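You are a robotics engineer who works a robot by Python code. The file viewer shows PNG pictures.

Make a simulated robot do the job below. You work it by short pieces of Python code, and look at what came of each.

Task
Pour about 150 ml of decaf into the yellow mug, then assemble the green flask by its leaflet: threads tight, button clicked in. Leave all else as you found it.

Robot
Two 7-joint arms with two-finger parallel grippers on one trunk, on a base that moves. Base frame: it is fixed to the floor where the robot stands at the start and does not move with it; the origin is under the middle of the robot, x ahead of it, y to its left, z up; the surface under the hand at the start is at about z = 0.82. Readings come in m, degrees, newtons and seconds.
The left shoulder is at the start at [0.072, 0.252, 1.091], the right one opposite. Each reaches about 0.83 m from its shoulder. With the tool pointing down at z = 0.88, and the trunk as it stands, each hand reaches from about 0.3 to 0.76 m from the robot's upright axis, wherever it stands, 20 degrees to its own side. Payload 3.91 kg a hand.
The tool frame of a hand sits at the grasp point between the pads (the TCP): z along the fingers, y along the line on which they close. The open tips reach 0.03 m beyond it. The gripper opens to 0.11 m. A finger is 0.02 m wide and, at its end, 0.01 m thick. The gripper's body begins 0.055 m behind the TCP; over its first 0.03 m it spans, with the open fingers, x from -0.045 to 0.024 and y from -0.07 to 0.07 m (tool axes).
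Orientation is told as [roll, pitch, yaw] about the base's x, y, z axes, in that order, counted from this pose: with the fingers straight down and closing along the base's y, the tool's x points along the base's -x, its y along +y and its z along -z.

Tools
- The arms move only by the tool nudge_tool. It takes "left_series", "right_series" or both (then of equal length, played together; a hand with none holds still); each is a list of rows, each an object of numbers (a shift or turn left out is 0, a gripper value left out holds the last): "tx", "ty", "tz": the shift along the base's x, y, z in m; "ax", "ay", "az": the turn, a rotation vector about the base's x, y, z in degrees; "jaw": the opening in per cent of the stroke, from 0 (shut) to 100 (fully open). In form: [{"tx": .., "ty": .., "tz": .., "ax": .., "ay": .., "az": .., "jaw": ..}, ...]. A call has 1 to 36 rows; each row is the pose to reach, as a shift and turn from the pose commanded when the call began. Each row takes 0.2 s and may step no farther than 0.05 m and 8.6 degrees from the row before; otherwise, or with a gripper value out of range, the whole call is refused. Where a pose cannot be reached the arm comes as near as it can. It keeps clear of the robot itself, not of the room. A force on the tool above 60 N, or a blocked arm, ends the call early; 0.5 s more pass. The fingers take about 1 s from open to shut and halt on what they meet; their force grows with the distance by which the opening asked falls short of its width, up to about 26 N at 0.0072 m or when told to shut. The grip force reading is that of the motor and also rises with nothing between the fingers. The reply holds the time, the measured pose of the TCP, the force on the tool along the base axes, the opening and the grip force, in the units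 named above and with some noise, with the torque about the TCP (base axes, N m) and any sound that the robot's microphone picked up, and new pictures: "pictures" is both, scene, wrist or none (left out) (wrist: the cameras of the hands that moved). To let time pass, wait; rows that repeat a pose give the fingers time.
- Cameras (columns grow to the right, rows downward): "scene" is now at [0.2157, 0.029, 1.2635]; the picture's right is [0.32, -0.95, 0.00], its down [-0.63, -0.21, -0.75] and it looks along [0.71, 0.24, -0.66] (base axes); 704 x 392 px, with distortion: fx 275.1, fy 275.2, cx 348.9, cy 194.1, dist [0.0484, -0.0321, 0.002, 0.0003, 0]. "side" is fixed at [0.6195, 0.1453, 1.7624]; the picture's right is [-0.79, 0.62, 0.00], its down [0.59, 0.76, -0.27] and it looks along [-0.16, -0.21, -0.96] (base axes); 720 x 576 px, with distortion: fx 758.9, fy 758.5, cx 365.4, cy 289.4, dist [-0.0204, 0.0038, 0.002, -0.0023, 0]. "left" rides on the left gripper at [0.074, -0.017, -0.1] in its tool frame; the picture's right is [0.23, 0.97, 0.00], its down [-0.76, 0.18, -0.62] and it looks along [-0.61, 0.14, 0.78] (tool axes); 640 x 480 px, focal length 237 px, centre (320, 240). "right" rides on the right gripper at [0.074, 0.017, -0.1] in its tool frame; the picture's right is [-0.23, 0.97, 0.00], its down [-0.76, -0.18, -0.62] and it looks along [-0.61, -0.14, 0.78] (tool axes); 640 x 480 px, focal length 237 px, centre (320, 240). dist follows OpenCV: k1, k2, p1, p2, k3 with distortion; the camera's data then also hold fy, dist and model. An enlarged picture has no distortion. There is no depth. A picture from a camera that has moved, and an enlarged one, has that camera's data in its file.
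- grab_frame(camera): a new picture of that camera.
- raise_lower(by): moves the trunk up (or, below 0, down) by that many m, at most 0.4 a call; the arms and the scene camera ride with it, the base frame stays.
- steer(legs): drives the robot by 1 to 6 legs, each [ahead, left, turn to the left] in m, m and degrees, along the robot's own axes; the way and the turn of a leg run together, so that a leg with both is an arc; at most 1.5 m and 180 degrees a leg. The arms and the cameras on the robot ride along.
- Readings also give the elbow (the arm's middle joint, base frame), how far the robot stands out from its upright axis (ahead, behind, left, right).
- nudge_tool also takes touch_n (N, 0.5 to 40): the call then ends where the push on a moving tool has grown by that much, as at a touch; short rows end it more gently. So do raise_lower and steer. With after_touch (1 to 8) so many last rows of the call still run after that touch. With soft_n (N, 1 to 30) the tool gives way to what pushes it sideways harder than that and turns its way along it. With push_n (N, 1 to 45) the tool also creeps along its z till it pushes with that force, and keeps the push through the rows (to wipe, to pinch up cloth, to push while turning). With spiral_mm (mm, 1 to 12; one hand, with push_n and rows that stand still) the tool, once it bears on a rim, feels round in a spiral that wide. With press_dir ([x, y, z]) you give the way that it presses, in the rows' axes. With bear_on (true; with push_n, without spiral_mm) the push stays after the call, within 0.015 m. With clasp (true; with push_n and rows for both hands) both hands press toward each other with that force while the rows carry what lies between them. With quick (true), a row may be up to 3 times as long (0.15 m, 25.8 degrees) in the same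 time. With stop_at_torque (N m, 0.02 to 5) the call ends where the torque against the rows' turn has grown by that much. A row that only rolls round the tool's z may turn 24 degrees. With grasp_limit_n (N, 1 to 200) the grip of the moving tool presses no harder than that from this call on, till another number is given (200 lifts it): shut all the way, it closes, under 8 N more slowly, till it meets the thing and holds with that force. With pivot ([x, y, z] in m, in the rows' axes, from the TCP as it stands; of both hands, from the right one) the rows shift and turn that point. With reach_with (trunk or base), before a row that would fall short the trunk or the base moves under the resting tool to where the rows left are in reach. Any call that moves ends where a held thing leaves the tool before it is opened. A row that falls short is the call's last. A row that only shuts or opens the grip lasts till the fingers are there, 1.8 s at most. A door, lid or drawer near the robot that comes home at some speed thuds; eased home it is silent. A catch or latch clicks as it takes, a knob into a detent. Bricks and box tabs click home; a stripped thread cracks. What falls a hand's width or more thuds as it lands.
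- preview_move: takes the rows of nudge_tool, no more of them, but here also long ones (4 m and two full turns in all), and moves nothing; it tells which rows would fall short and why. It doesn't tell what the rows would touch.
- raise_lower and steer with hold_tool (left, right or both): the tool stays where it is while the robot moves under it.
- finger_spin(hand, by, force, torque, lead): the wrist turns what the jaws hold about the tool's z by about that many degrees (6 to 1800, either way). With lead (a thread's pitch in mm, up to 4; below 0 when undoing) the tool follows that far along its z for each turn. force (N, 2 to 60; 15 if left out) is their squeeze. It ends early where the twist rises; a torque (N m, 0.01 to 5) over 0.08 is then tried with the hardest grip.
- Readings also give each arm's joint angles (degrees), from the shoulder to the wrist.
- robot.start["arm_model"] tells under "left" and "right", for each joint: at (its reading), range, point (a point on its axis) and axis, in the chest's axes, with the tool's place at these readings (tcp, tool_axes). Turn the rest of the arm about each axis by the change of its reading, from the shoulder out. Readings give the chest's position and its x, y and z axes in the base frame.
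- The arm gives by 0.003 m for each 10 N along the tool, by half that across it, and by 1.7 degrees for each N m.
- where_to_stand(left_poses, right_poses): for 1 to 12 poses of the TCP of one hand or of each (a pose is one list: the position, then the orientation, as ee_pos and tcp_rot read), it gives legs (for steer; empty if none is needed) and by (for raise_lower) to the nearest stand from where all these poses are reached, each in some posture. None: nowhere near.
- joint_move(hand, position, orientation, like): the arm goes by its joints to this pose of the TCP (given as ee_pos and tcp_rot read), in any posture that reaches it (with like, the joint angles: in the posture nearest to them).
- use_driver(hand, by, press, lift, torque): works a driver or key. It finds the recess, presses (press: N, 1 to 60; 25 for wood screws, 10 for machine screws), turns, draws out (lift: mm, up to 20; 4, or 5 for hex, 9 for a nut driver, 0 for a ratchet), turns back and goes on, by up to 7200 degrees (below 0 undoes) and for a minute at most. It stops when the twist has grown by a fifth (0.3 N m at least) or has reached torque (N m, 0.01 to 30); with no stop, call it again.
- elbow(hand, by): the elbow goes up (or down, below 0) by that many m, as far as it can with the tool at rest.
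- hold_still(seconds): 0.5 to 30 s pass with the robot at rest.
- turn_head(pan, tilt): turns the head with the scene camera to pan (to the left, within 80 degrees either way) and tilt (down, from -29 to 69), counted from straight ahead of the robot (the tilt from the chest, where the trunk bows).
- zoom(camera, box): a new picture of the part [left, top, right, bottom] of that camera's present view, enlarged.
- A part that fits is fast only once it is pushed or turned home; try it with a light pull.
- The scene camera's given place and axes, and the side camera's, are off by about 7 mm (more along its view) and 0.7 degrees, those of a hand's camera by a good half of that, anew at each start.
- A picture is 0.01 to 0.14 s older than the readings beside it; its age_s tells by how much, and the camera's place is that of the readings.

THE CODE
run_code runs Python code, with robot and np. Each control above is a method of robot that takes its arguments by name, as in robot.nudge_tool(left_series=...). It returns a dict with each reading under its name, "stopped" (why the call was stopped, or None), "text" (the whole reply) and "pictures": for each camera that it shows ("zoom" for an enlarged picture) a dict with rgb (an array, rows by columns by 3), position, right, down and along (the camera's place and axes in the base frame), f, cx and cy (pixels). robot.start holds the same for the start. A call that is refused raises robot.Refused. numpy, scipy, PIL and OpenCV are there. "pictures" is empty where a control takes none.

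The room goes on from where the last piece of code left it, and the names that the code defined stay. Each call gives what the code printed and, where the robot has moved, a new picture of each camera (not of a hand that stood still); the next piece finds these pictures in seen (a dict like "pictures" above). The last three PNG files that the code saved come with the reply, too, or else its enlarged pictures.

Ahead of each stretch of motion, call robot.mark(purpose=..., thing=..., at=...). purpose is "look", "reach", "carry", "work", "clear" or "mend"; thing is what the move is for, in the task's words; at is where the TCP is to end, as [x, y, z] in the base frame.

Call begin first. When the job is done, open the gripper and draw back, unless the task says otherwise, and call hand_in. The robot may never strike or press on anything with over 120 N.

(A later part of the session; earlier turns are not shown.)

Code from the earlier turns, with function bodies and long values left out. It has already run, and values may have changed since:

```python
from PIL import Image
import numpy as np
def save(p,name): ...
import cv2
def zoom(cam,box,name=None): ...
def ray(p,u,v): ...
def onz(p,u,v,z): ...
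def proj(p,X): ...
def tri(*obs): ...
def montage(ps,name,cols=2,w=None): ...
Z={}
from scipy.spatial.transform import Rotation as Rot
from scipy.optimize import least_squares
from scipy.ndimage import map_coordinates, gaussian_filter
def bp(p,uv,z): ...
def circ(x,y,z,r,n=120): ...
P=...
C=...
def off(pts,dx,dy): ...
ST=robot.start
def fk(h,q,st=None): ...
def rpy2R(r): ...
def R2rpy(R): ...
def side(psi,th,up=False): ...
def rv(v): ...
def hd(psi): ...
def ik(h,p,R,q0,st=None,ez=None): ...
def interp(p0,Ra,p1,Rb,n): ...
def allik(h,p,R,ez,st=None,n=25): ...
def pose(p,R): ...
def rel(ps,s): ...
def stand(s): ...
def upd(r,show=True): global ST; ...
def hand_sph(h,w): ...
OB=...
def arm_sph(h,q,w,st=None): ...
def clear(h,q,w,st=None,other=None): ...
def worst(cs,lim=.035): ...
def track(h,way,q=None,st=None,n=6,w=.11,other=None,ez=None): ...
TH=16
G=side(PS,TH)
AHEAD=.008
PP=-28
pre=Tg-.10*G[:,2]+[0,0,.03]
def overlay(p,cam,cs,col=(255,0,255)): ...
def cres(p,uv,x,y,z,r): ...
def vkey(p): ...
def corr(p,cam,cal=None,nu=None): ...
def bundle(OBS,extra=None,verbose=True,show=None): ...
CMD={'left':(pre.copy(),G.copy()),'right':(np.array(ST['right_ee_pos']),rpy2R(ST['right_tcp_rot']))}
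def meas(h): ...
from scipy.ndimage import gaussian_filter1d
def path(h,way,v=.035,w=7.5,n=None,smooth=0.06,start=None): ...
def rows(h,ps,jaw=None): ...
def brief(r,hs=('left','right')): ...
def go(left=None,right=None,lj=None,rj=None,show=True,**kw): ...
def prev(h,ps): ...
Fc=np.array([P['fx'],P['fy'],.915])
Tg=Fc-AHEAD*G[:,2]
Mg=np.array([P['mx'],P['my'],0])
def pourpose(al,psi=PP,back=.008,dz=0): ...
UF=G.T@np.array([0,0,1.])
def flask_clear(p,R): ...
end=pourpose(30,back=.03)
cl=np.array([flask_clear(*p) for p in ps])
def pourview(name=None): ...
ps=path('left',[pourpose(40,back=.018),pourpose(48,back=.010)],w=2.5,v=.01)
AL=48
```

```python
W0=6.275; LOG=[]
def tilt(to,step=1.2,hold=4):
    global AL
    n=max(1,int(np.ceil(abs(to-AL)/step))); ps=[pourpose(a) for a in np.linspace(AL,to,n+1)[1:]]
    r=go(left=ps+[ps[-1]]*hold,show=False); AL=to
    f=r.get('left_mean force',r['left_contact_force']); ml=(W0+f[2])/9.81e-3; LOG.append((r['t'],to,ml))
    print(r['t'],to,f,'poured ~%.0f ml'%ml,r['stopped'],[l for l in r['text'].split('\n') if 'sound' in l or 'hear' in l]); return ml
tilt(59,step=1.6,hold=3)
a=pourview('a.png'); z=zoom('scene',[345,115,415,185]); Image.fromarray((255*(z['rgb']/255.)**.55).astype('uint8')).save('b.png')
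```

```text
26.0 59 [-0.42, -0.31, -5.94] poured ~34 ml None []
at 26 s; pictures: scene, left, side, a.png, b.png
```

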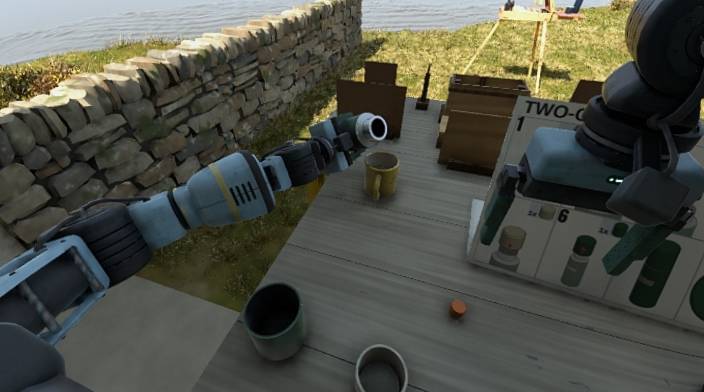

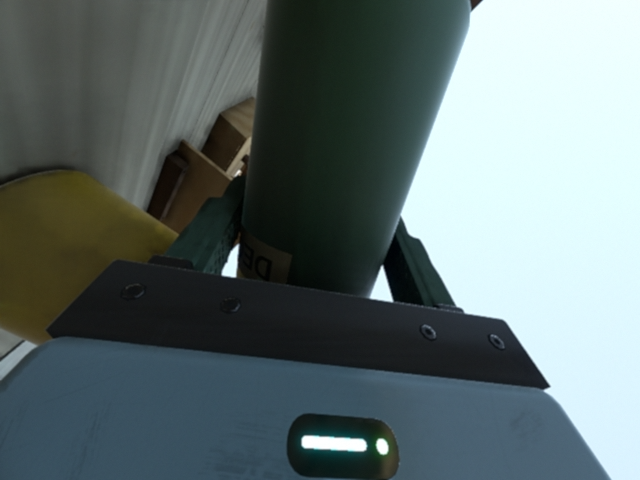

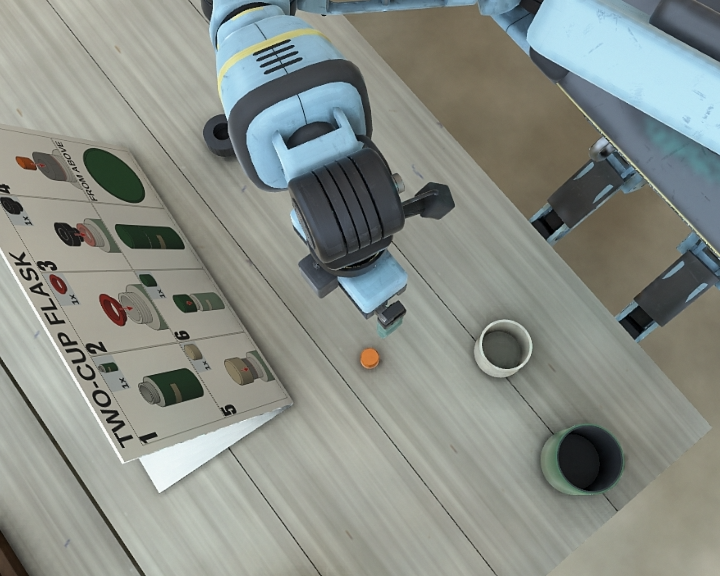

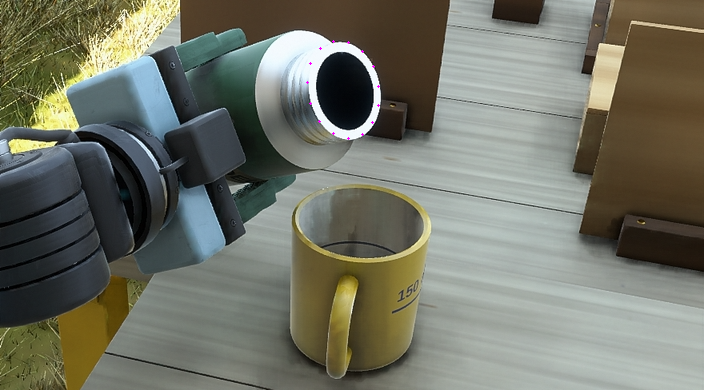

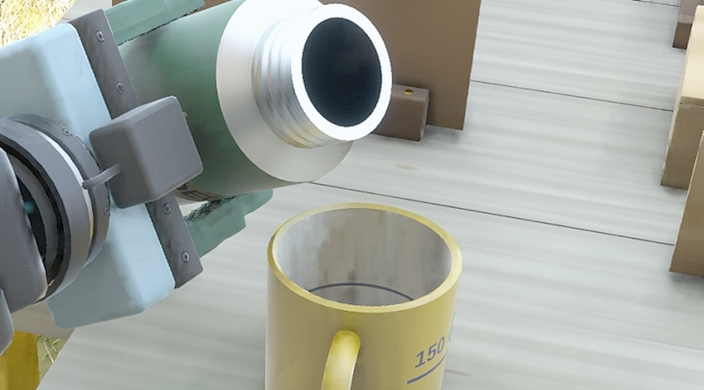

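```python
def pv2(name='b.png'):
    z=zoom('scene',[345,115,415,185]); Image.fromarray((255*(z['rgb']/255.)**.6).astype('uint8')).save(name); return z
tilt(66,step=1.2,hold=3); pv2()
```

```text
27.9 66 [-0.06, -0.2, -6.1] poured ~18 ml None []
at 28 s; pictures: scene, left, side, b.png
```

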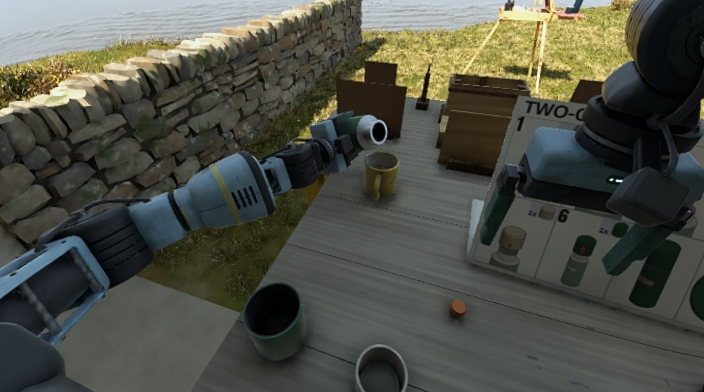

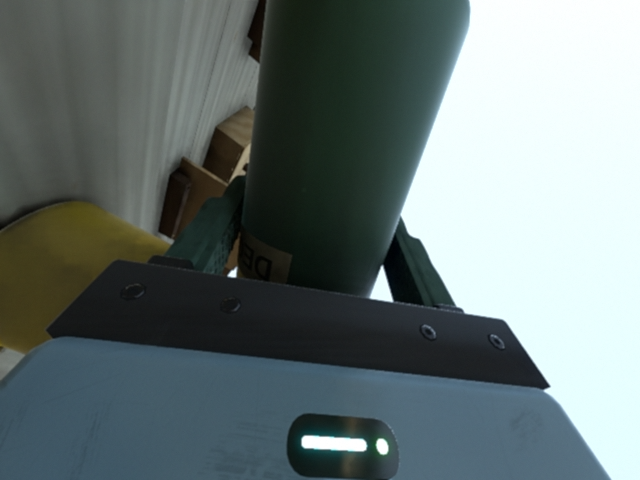

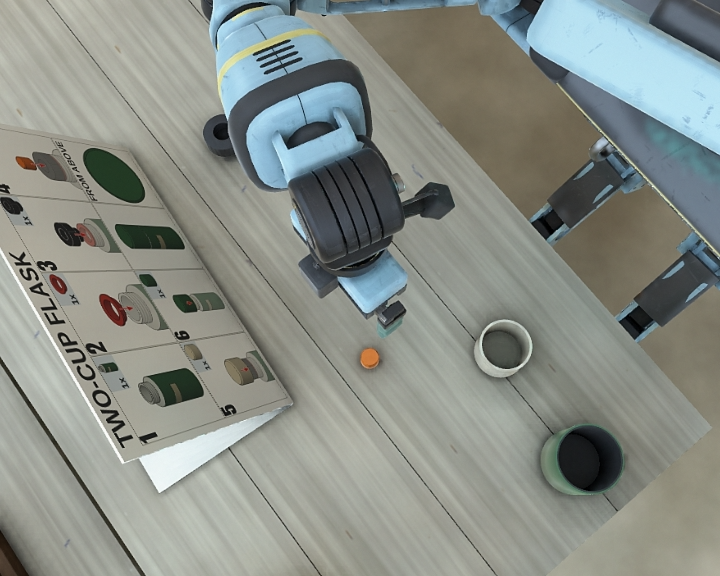

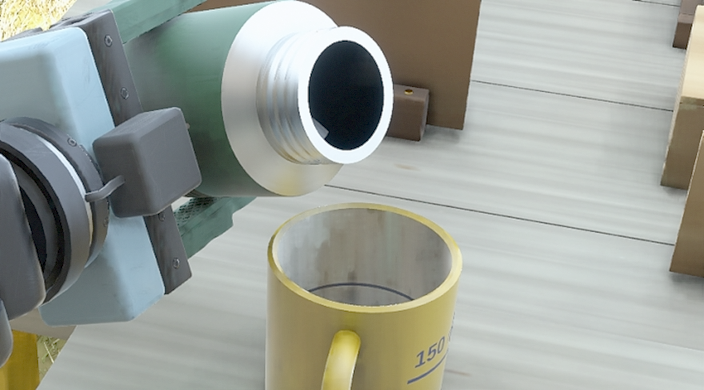

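```python
W0=6.22
def vol(al,rb=.034,z0=.008):
    a=np.radians(al); zs=np.linspace(z0,.189,400); rr=np.interp(zs,[0,.155,.165,.189],[rb,rb,.0208,.0208])
    x0=np.clip((.0208-(.189-zs)/np.tan(a))/rr,-1,1); return (rr**2*(np.arccos(x0)-x0*np.sqrt(1-x0**2))).sum()*(zs[1]-zs[0])*1e6
for rb in (.031,.035): print(rb,[(a,round(vol(a,rb))) for a in range(64,92,2)])
tilt(73,step=.9,hold=4); pv2()
```

```text
0.031 [(64, 400), (66, 388), (68, 374), (70, 357), (72, 336), (74, 310), (76, 279), (78, 245), (80, 210), (82, 175), (84, 141), (86, 108), (88, 77), (90, 49)]
0.035 [(64, 502), (66, 486), (68, 468), (70, 446), (72, 419), (74, 386), (76, 349), (78, 310), (80, 270), (82, 230), (84, 191), (86, 153), (88, 118), (90, 84)]
30.4 73 [0.13, -0.17, -6.21] poured ~1 ml None []
at 30 s; pictures: scene, left, side, b.png
```

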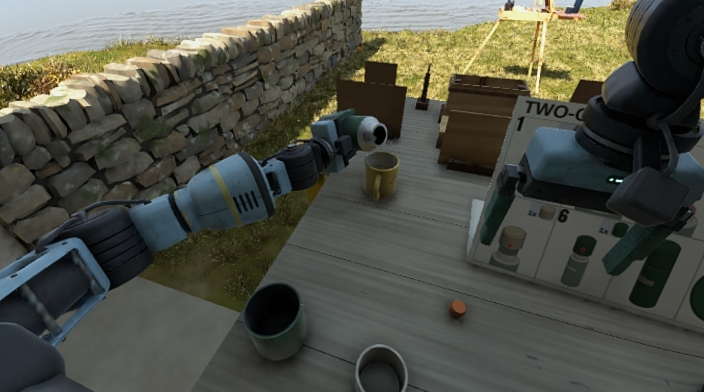

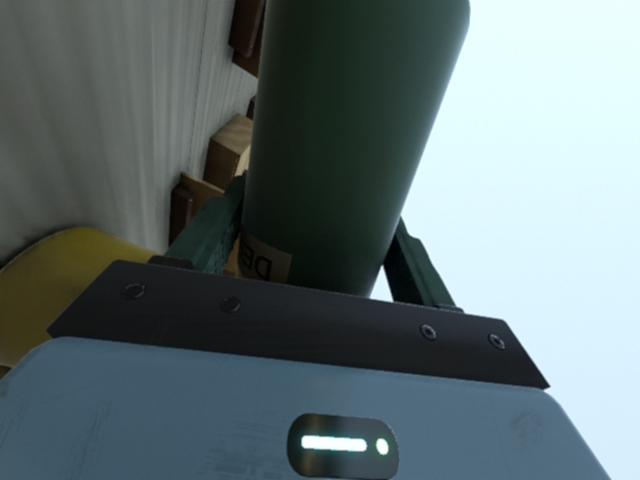

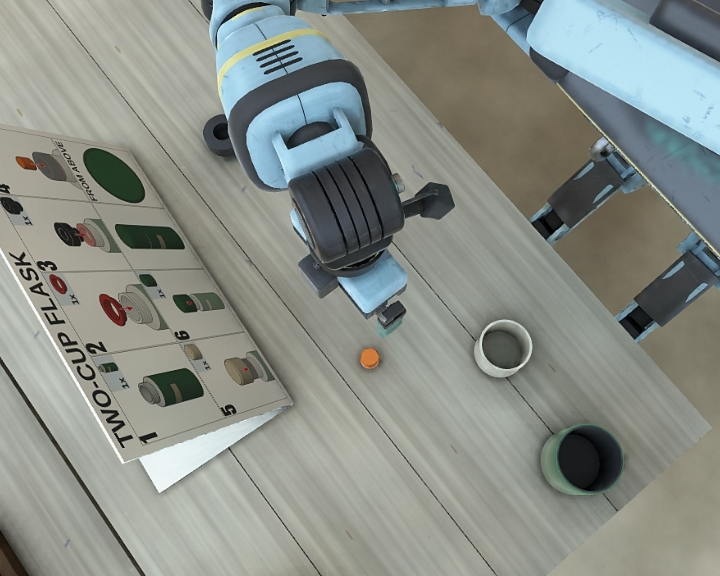

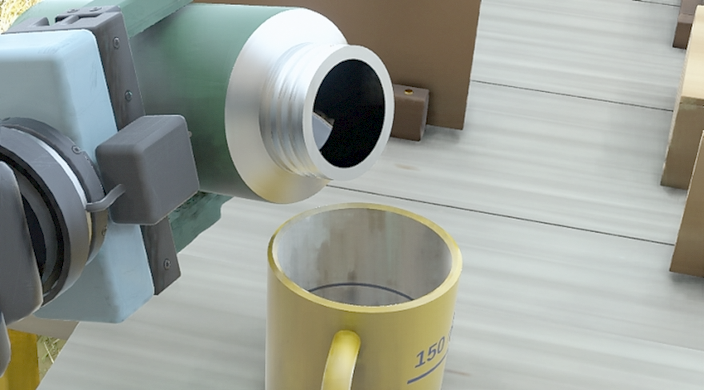

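```python
tilt(77.5,step=.75,hold=5); pv2()
```

```text
32.8 77.5 [0.08, 0.07, -5.81] poured ~42 ml None []
at 33 s; pictures: scene, left, side, b.png
```

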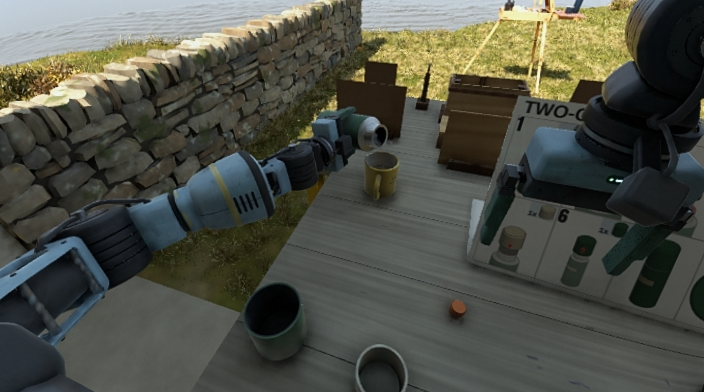

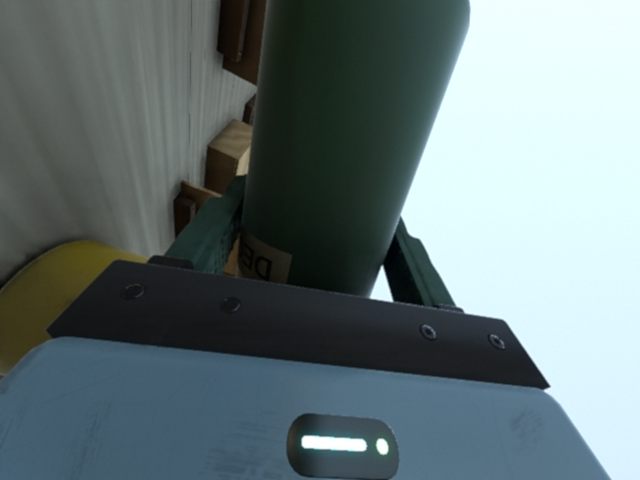

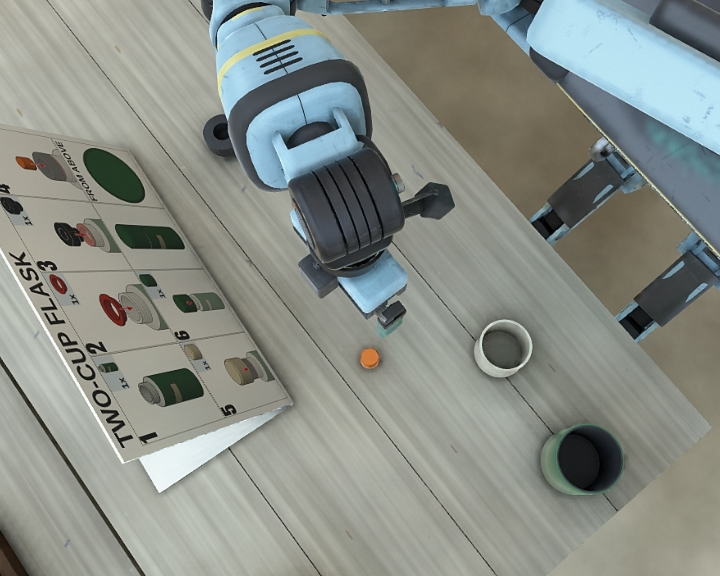

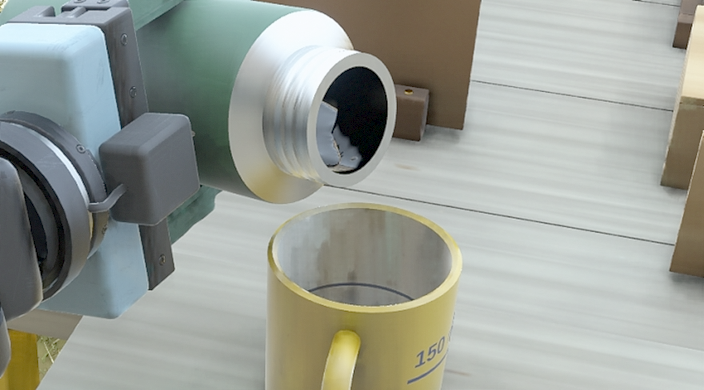

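```python
tilt(80.5,step=.6,hold=9); pv2()
```

```text
35.7 80.5 [0.11, -0.02, -5.83] poured ~40 ml None []
at 36 s; pictures: scene, side, b.png
```

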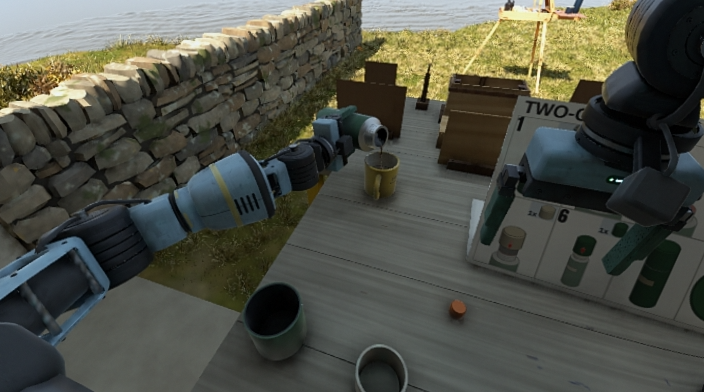

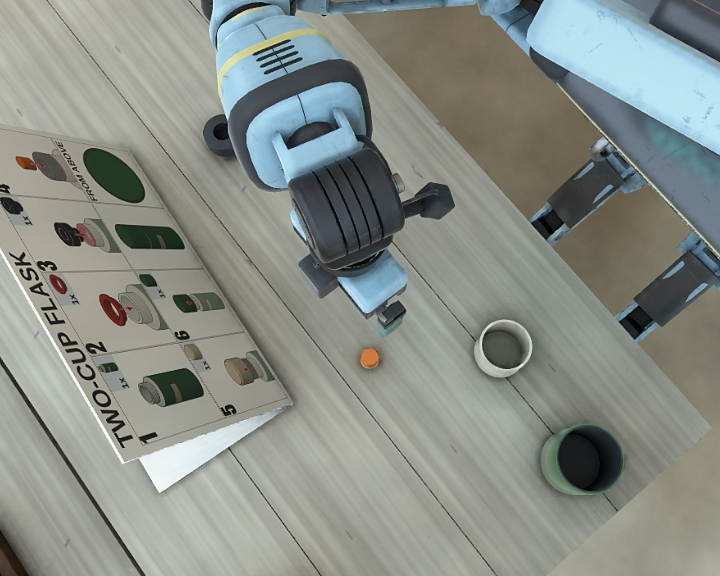

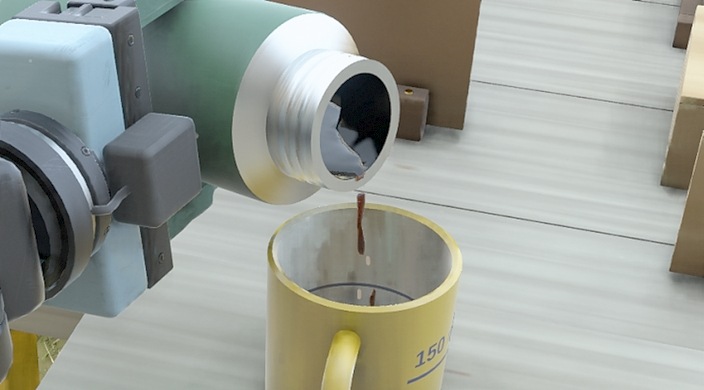

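```python
tilt(83.5,step=.6,hold=11); pv2()
```

```text
42.0 83.5 [0.0, -0.15, -5.69] poured ~54 ml None []
at 42 s; pictures: scene, left, side, b.png
```

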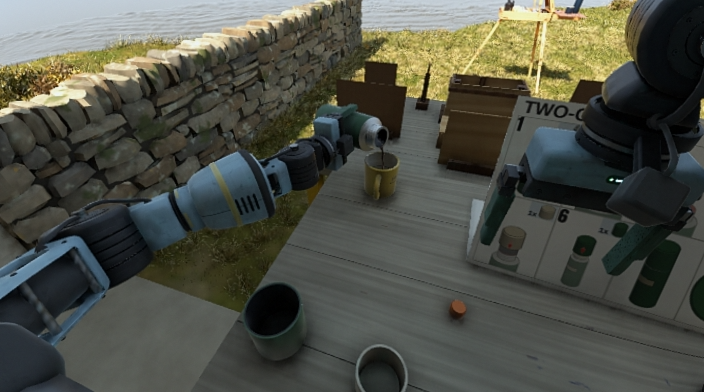

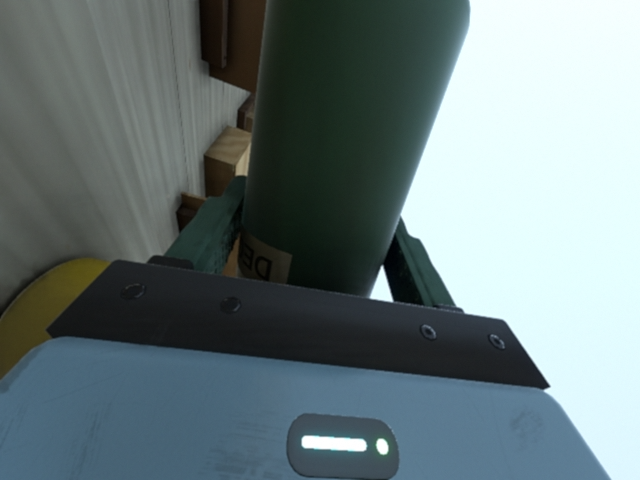

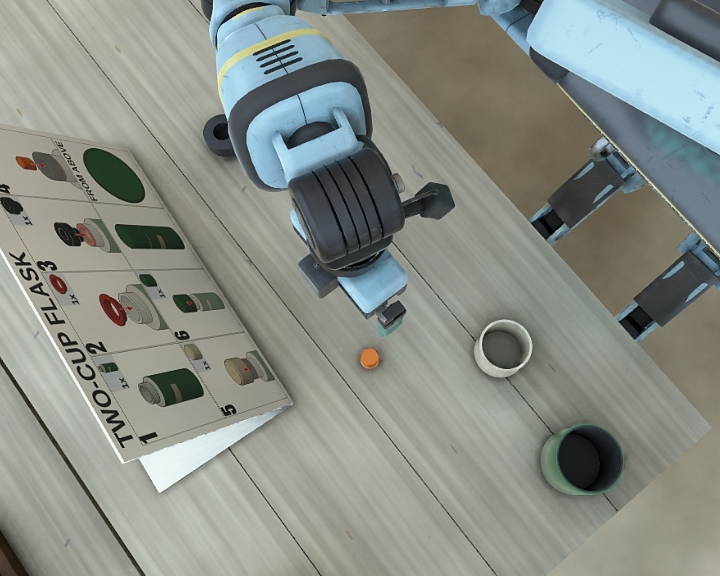

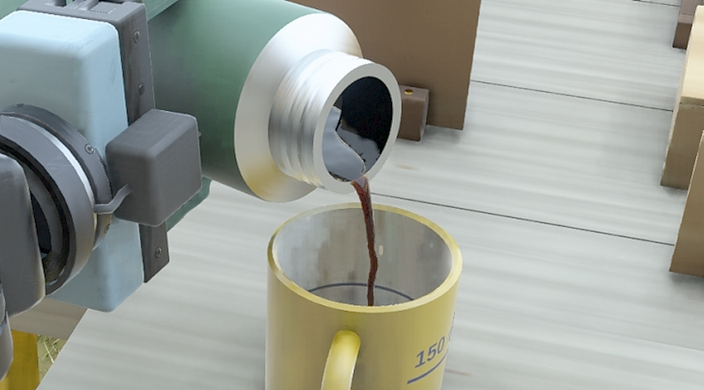

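```python
tilt(85.5,step=.5,hold=11); pv2()
```

```text
48.1 85.5 [-0.01, -0.04, -5.35] poured ~89 ml None []
at 48 s; pictures: scene, side, b.png
```

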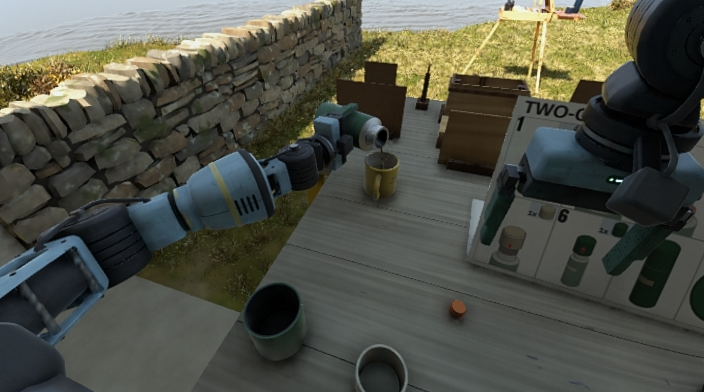

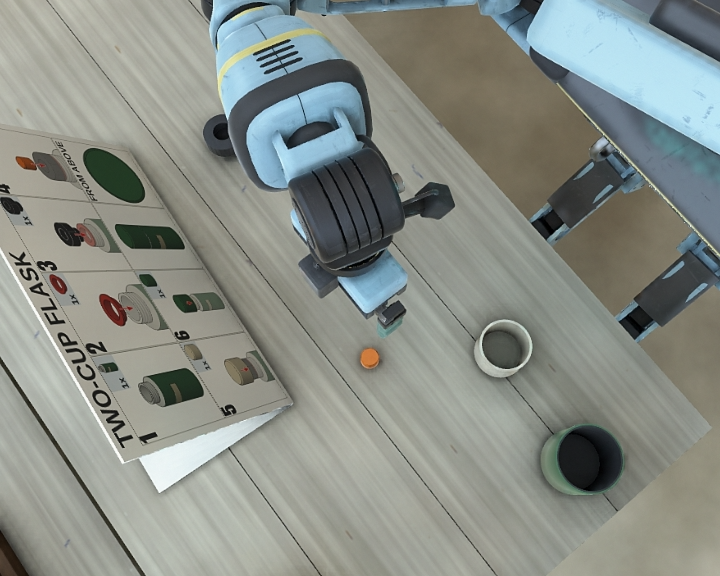

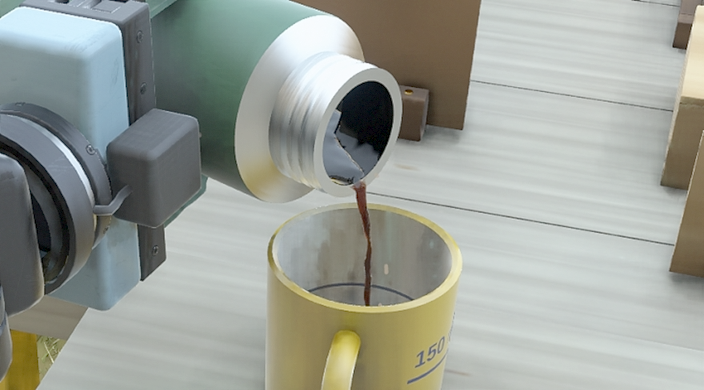

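```python
tilt(87,step=.5,hold=10); pv2()
```

```text
53.8 87 [-0.02, 0.2, -4.78] poured ~147 ml None []
at 54 s; pictures: scene, side, b.png
```

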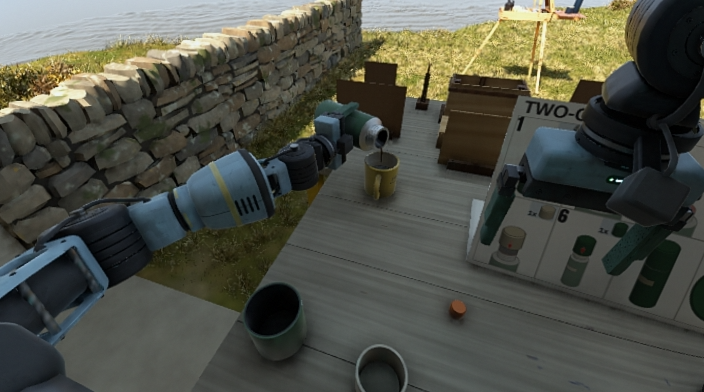

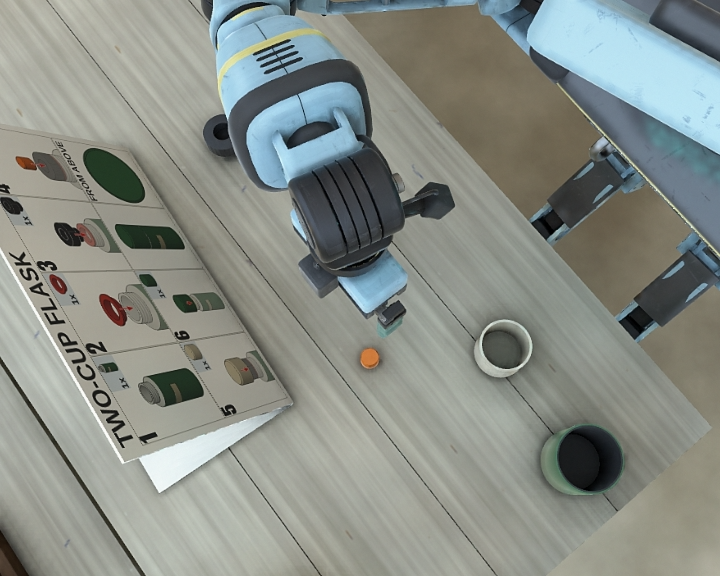

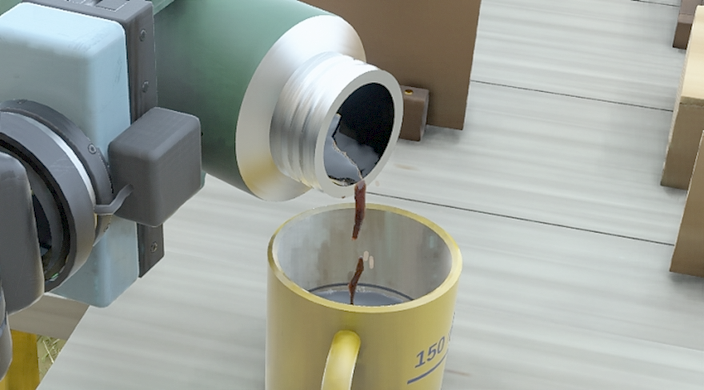

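```python
pv2('a.png')
tilt(62,step=3.2,hold=10)
Z['mug_full']=zoom('scene',[322,140,440,205],'b.png')
Image.fromarray(np.concatenate([Z['mug_empty']['rgb'][60:200,250:470],Z['mug_full']['rgb'][60:200,250:470]],1)).resize((1320,420),Image.BICUBIC).save('c.png')
```

```text
60.8 62 [-0.11, -0.07, -4.8] poured ~145 ml None []
at 61 s; pictures: scene, left, side, a.png, b.png, c.png
```

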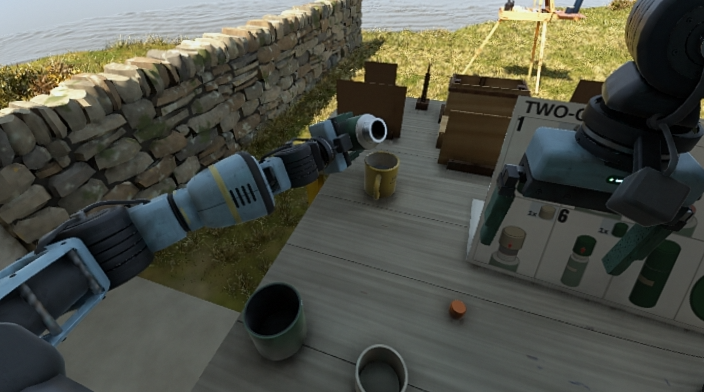

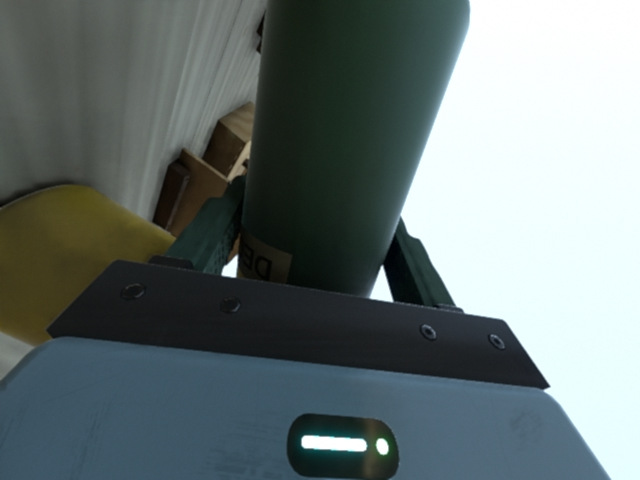

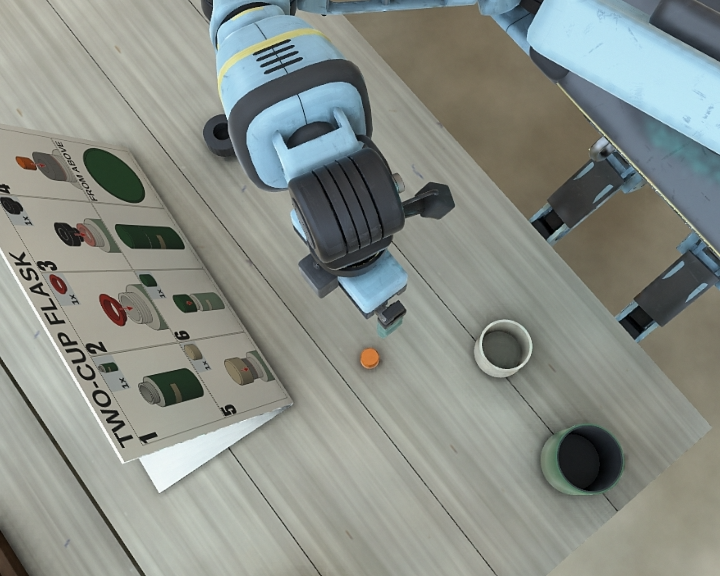

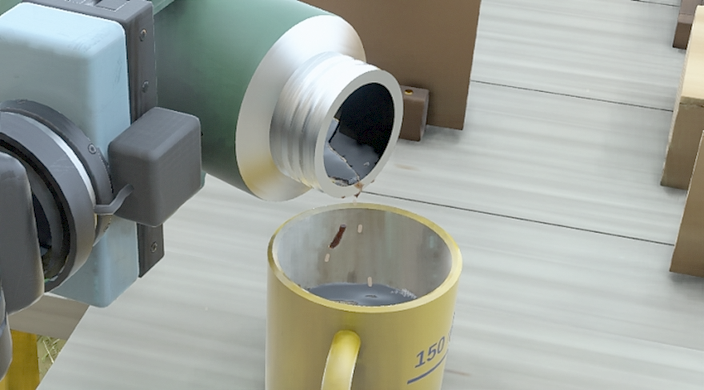

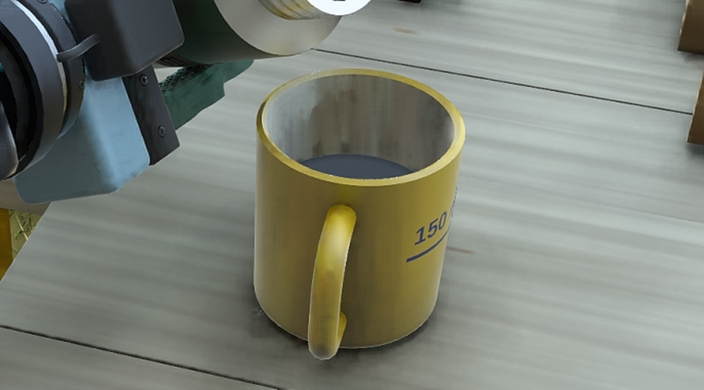

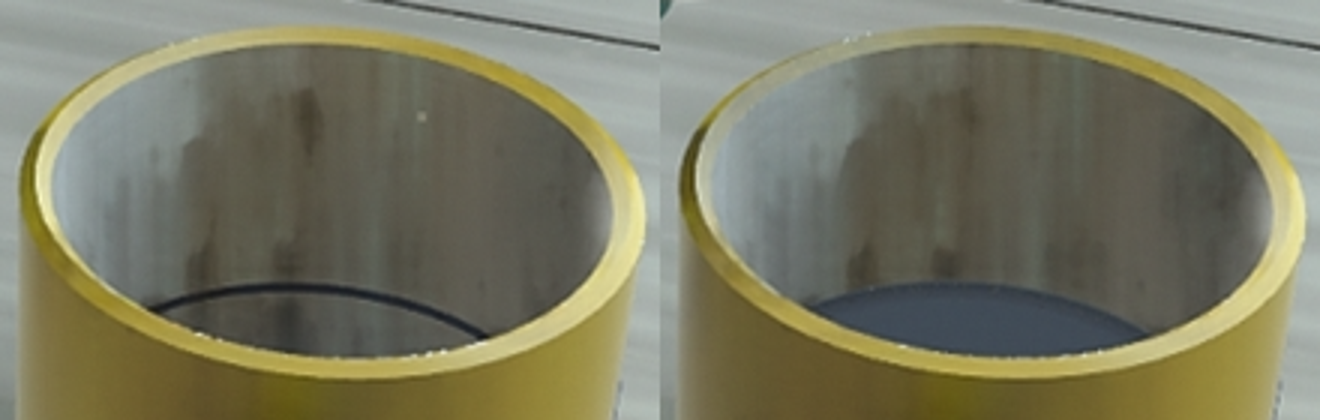

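```python
Rm=rpy2R([-0.6,-73.7,-59.3]); pm=np.array([0.5326,0.2397,0.9755])
for a,b in [((533,243),(186,176)),((537,252),(197,147)),((486,85),(60,521))]:
    X,e=tri((corr(Z['lh_sc3'],'scene'),*a),(corr(Z['lh_sd3'],'side'),*b)); print('tip in tool',Rm.T@(X-pm),e)
A=np.array([.552,.128]); GA=side(-70,TH); TA=np.r_[A,.915]-AHEAD*GA[:,2]
OB['flask'][:2]=A; OB['neck'][:2]=A
way=[pourpose(48,back=.012),pourpose(30,back=.035),([.77,.335,.96],rv(hd(-32)*10)@side(-32,TH)),([.655,.295,.96],side(-48,TH)),(TA+[0.004,0.01,.03],GA),(TA+[0,0,.006],GA)]
qL=track('left',way+[(TA,GA)],w=.078)
Y=rpy2R([0,0,60]); ot=(qL,.078)
print('right')
q=track('right',[([.4035,-.155,.92],Y),([.4035,-.155,.86],Y),([.44,-.08,1.04],Y),([*A,1.07],Y),([*A,1.04],Y),([*A,1.07],Y),([.476,-.332,.95],Y),([.476,-.332,.875],Y),([.47,-.15,1.04],Y),([*A,1.08],Y),([*A,1.045],Y),([*A,1.08],Y),([.507,.019,1.05],Y),([.507,.019,.865],Y)],w=.06,other=ot)
```

```text
tip in tool [-0.0087 -0.057   0.0306] [0.0003, 0.0003]
tip in tool [-0.0126 -0.0661  0.0294] [0.0001, 0.0001]
tip in tool [-0.0139  0.0535  0.0301] [0.0008, 0.0008]
[0.813 0.299 0.936] [ 92.  35. -64.  78.  10. -25.   8.] err 0.0 elb [0.37 0.51 0.97] {'mug': (0.016, 'finger'), 'handle': (0.033, 'body')}
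[0.816 0.304 0.945] [ 96.  36. -66.  76.  28. -23.  11.] err 0.0 elb [0.37 0.52 0.98] {'mug': (0.015, 'finger'), 'handle': (0.034, 'body')}
[0.77  0.335 0.96 ] [100.  48. -73.  85.  58. -17.   9.] err 0.0 elb [0.34 0.58 1.02] {'mug': (0.019, 'finger')}
[0.655 0.295 0.96 ] [ 99.  60. -76. 105.  95. -15. -17.] err 0.0 elb [0.29 0.62 1.03] {}
[0.553 0.145 0.947] [ 98.  50. -79. 116.  93. -17. -19.] err 0.0 elb [0.33 0.58 1.01] {'flask': (-0.031, 'finger'), 'neck': (-0.018, 'finger')}
[0.549 0.135 0.923] [ 96.  48. -81. 115.  88. -15. -17.] err 0.0 elb [0.33 0.57 0.99] {'flask': (-0.006, 'finger'), 'neck': (0.006, 'finger'), 'table': (0.027, 'cam')}
[0.549 0.135 0.917] [ 96.  48. -81. 114.  89. -14. -18.] err 0.0 elb [0.33 0.57 0.99] {'flask': (-0.0, 'finger'), 'neck': (0.012, 'finger'), 'gcup': (0.033, 'wrist'), 'table': (0.021, 'cam')}
right
[ 0.404 -0.155  0.92 ] [ 114.   63.  -79.  136.  -88.   96. -166.] err 0.0 elb [ 0.29 -0.44  1.08] {}
[ 0.404 -0.155  0.86 ] [ 107.   63.  -84.  136.  -98.   90. -167.] err 0.0 elb [ 0.28 -0.44  1.05] {'ring': (0.003, 'finger'), 'table': (0.008, 'finger')}
[ 0.44 -0.08  1.04] [ 128.   43.  -72.  121.  -73.  106. -159.] err 0.0 elb [ 0.37 -0.36  1.14] {'ring': (0.027, 'finger')}
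[0.552 0.128 1.07 ] [ 134.    3.  -78.   72.  -81.  105. -168.] err 0.0 elb [ 0.43 -0.14  1.17] {'neck': (0.03, 'finger')}
[0.552 0.128 1.04 ] [ 131.    4.  -80.   75.  -82.  103. -167.] err 0.0 elb [ 0.44 -0.15  1.16] {'flask': (0.024, 'finger'), 'neck': (0.005, 'finger')}
[0.552 0.128 1.07 ] [ 134.    3.  -78.   72.  -81.  105. -168.] err 0.0 elb [ 0.43 -0.14  1.17] {'flask': (0.029, 'finger'), 'neck': (0.008, 'finger')}
[ 0.476 -0.332  0.95 ] [ 170.   69. -141.  125.  -93.   83. -172.] err 54.8 elb [ 0.22 -0.46  1.18] {}
[ 0.476 -0.332  0.875] [ 162.   67. -147.  124. -102.   72. -172.] err 52.1 elb [ 0.23 -0.46  1.17] {'stopper': (-0.012, 'finger'), 'table': (0.005, 'finger')}
[ 0.47 -0.15  1.04] [ 118.   50.  -61.  117.  -78.  115. -171.] err 37.6 elb [ 0.34 -0.4   1.09] {'stopper': (0.012, 'finger'), 'table': (0.034, 'finger')}
[0.552 0.128 1.08 ] [ 130.    1.  -70.   71.  -87.  112. -168.] err 0.0 elb [ 0.44 -0.13  1.15] {}
[0.552 0.128 1.045] [ 126.    2.  -72.   75.  -89.  109. -167.] err 0.0 elb [ 0.44 -0.14  1.13] {'flask': (0.029, 'finger'), 'neck': (0.008, 'finger')}
[0.552 0.128 1.08 ] [ 130.    1.  -70.   71.  -87.  112. -168.] err 0.0 elb [ 0.44 -0.13  1.15] {'flask': (0.035, 'finger'), 'neck': (0.012, 'finger')}
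[0.507 0.019 1.05 ] [ 123.   21.  -68.  100.  -83.  113. -160.] err 0.0 elb [ 0.43 -0.25  1.12] {}
[0.507 0.019 0.865] [ 106.   25.  -79.  105. -101.   98. -162.] err 0.0 elb [ 0.42 -0.27  1.02] {'flask': (0.031, 'body'), 'button': (0.017, 'finger'), 'table': (0.013, 'finger'), 'otherarm': (0.027, 'body')}
at 61 s; pictures: none, as the robot has not moved
```

```python
ps=path('left',way,v=.024,w=4.5,smooth=.02)
cl=np.array([flask_clear(*p) for p in ps]); print(len(ps),cl[:,:2].min(0),cl[:,2].round(3)); assert cl[:,:2].min()>.01
YR=rpy2R([0,0,25])
pr=path('right',[([P['rx'],P['ry'],.895],YR)],n=len(ps))
print(robot.preview_move(left_series=rows('left',ps),right_series=rows('right',pr))['text'])
robot.mark(purpose='carry',thing='green flask',at=[float(v) for v in TA])
r=go(left=ps,right=pr,rj={3:62})
assert not r['stopped']
r=go(left=[(TA+[0,0,d],GA) for d in (.004,.0025,.0015,.0005,-.0003,-.001,-.0017,-.0024)],touch_n=5)
```

```text
27 [0.0152 0.0335] [0.031 0.028 0.025 0.023 0.022 0.021 0.021 0.022 0.024 0.027 0.03  0.035
 0.038 0.039 0.04  0.041 0.042 0.042 0.04  0.039 0.037 0.035 0.034 0.032
 0.027 0.014 0.006]
every row is in reach
t: 66.7
left_ee_pos: [0.5483, 0.1347, 0.9249]
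left_tcp_rot: [0.2, -74.0, -70.6]
left_contact_force: [-0.2, -0.3, -5.2]
left_moment: [0.0, -0.01, -0.01]
left_gripper_width: 0.0776
left_finger_force: 26.7
left_joint angles: [103.6, 48.4, -90.3, 114.7, 91.7, -9.5, -18.0]
left_elbow: [0.3437, 0.5766, 1.0202]
right_ee_pos: [0.4035, -0.1557, 0.8963]
right_tcp_rot: [0.2, 0.2, 24.7]
right_contact_force: [0.3, 0.4, -0.1]
right_moment: [0.04, -0.01, -0.01]
right_gripper_width: 0.0679
right_finger_force: 0.0
right_joint angles: [116.5, 63.2, -87.3, 136.4, -91.6, 90.7, -131.6]
right_elbow: [0.2864, -0.4412, 1.0808]
left joints allow a turn about the tool's z of: [360.0, -250.0]
right joints allow a turn about the tool's z of: [300.0, -40.0]
chest position: [0.0923, 0.0943, 1.1008]
stops so far: 1
t: 69.3
left_ee_pos: [0.5509, 0.1362, 0.9166]
left_tcp_rot: [-0.2, -74.1, -70.1]
left_contact_force: [-0.6, 0.0, -3.3]
left_moment: [0.05, 0.09, 0.0]
left_gripper_width: 0.0776
left_finger_force: 26.1
left_joint angles: [101.7, 48.1, -89.2, 113.8, 94.4, -9.8, -21.9]
left_elbow: [0.3419, 0.5759, 1.0169]
left joints allow a turn about the tool's z of: [150.0, -250.0]
chest position: [0.0921, 0.0943, 1.1008]
stops so far: 1
stopped in row 8 (left hand): the force on the tool changed by as much as was asked; the commanded pose now lies on the row's line, as far along as the tool got
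at 69 s; pictures: scene, right, left, side
```

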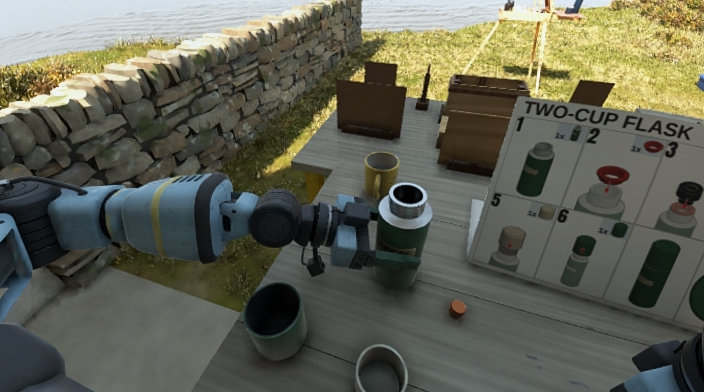

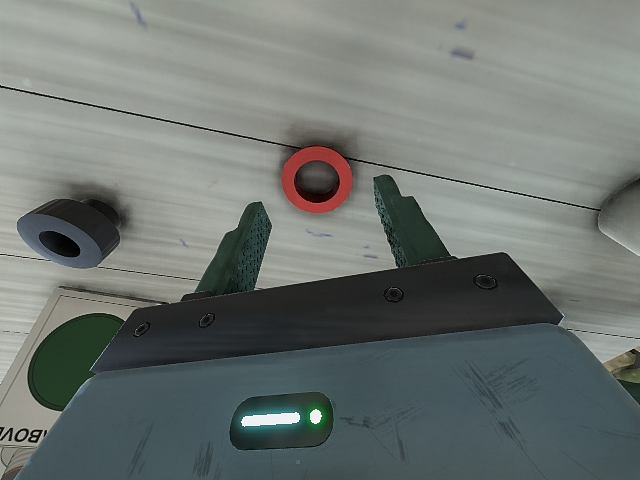

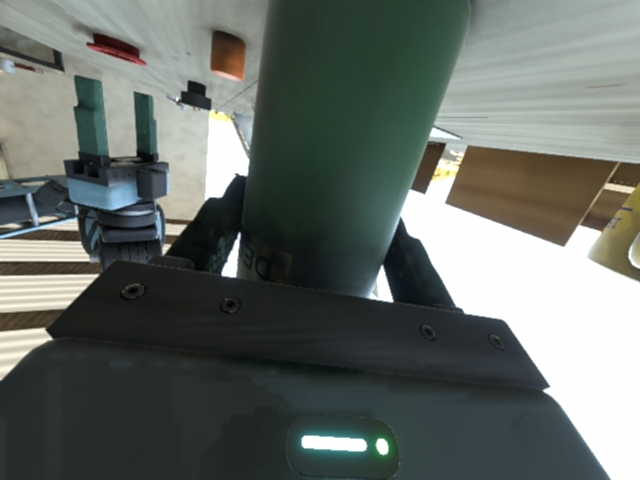

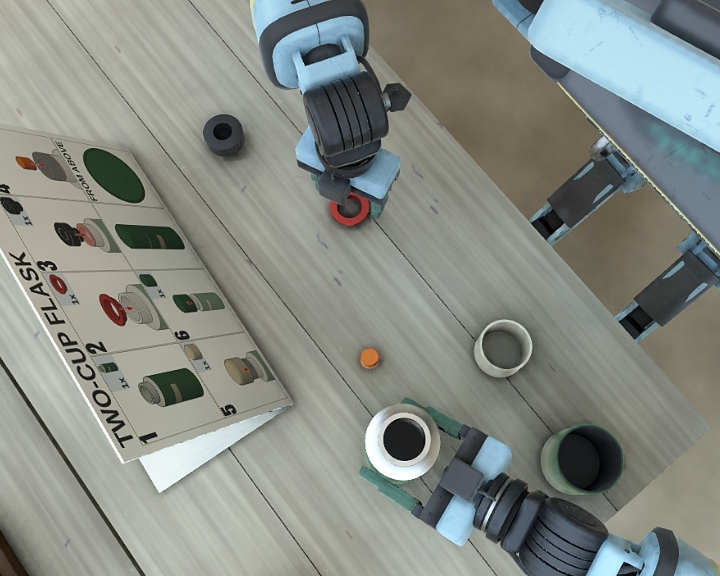

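```python
CMD['left']=(np.r_[TA[:2],ST['left_ee_pos'][2]],GA)
def boxfor(cam,X,half):
    p=robot.grab_frame(camera=cam)['pictures'][cam]; u,v=proj(corr(p,cam),X)[0]; H,W=p['rgb'].shape[:2]; hw=half; hh=half*H/W
    u=np.clip(u,hw,W-hw); v=np.clip(v,hh,H-hh); return [u-hw,v-hh,u+hw,v+hh]
def look(cam,X,half=60,name=None): return zoom(cam,boxfor(cam,X,half),name)
def snap(p,cam,v,rng_=8,n=72,arc=None,thr=6):
    q=corr(p,cam); E=proj(q,circ(*v,n=n)); D=np.roll(E,-1,0)-np.roll(E,1,0); N=np.stack([D[:,1],-D[:,0]],1); N/=np.linalg.norm(N,axis=1)[:,None]
    im=gaussian_filter(p['rgb'].astype(float),(.8,.8,0)); t=np.arange(-rng_,rng_+.01,.25); out=[]
    for i,(e,nn) in enumerate(zip(E,N)):
        if arc is not None and (i*360/n-arc[0])%360>(arc[1]-arc[0]): continue
        L=e+np.outer(t,nn)
        if L.min()<1 or L[:,0].max()>im.shape[1]-2 or L[:,1].max()>im.shape[0]-2: continue
        s=np.stack([map_coordinates(im[...,c],[L[:,1],L[:,0]],order=1) for c in range(3)],1); g=gaussian_filter1d(np.linalg.norm(np.gradient(s,.25,axis=0),axis=1),2); k=g.argmax()
        if g[k]>thr and 0<k<len(t)-1: out.append(L[k])
    return np.array(out)
def fit1(p,cam,v,free=(0,1),rng_=10,**kw):
    v=np.array(v,float); q=corr(p,cam); free=list(free)
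    for rr in (rng_,max(3,rng_/2),3):
        pts=snap(p,cam,v,rr,**kw)
        def f(x):
            w=v.copy(); w[free]=x; return cres(q,pts,*w)
        s=least_squares(f,v[free],loss='soft_l1',f_scale=1,x_scale=1e-3); s=least_squares(f,s.x,loss='cauchy',f_scale=.7,x_scale=1e-3); v[free]=s.x
    e=f(s.x); ok=np.abs(e)<1.2; return v,pts[ok],(int(ok.sum()),round(float(e[ok].std()),2))
P.update(ax=A[0]+.001,ay=A[1],az=1.0105); C.update(ao=('ax','ay','az','fro'),ai=('ax','ay','az','fri'))
Z['A_sd']=look('side',[*A,1.0]); Z['A_sc']=look('scene',[*A,1.0]); Z['A_scb']=look('scene',[*A,.9],110)
for k,cam in (('A_sd','side'),('A_sc','scene')):
    print(k,'mouth',fit1(Z[k],cam,[*A,P['fz'],P['fri']],(0,1,3))[::2],'shoulder',fit1(Z[k],cam,[*A,P['fsz'],P['fR']],(0,1))[::2])
print('before',fit1(Z['fl_sd'],'side',[P[k] for k in C['fi']],(0,1,3))[::2],fit1(Z['fl_sd'],'side',[P[k] for k in C['fs']])[::2])
Z['ring_r2']=look('right',[P['rx'],P['ry'],.835],90); Z['stop_r2']=look('right',[P['sx'],P['sy'],.85],68); Z['ring_sd2']=look('side',[P['rx'],P['ry'],.835]); Z['stop_sd2']=look('side',[P['sx'],P['sy'],.85]); Z['ring_l5']=look('left',[P['rx'],P['ry'],.85],70)
montage([overlay(Z['A_sd'],'side',['ai']),overlay(Z['A_scb'],'scene',['ai',[P['ax'],P['ay'],P['T'],P['fR']]])],'a.png')
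montage([overlay(Z['ring_r2'],'right',['ro','ri']),overlay(Z['stop_r2'],'right',['so','si','sl','sb']),overlay(Z['ring_sd2'],'side',['ro']),overlay(Z['ring_l5'],'left',['ro'])],'b.png')
```

```text
A_sd mouth (array([0.5515, 0.1275, 1.0101, 0.0208]), (72, 0.1)) shoulder (array([0.5515, 0.1274, 0.9804, 0.0383]), (69, 0.43))
A_sc mouth (array([0.5515, 0.1279, 1.0101, 0.0208]), (72, 0.12)) shoulder (array([0.5516, 0.1279, 0.9804, 0.0383]), (53, 0.17))
before (array([0.5857, 0.1486, 1.0101, 0.0208]), (72, 0.09)) (array([0.5856, 0.1486, 0.9804, 0.0383]), (66, 0.45))
at 69 s; pictures: a.png, b.png
```

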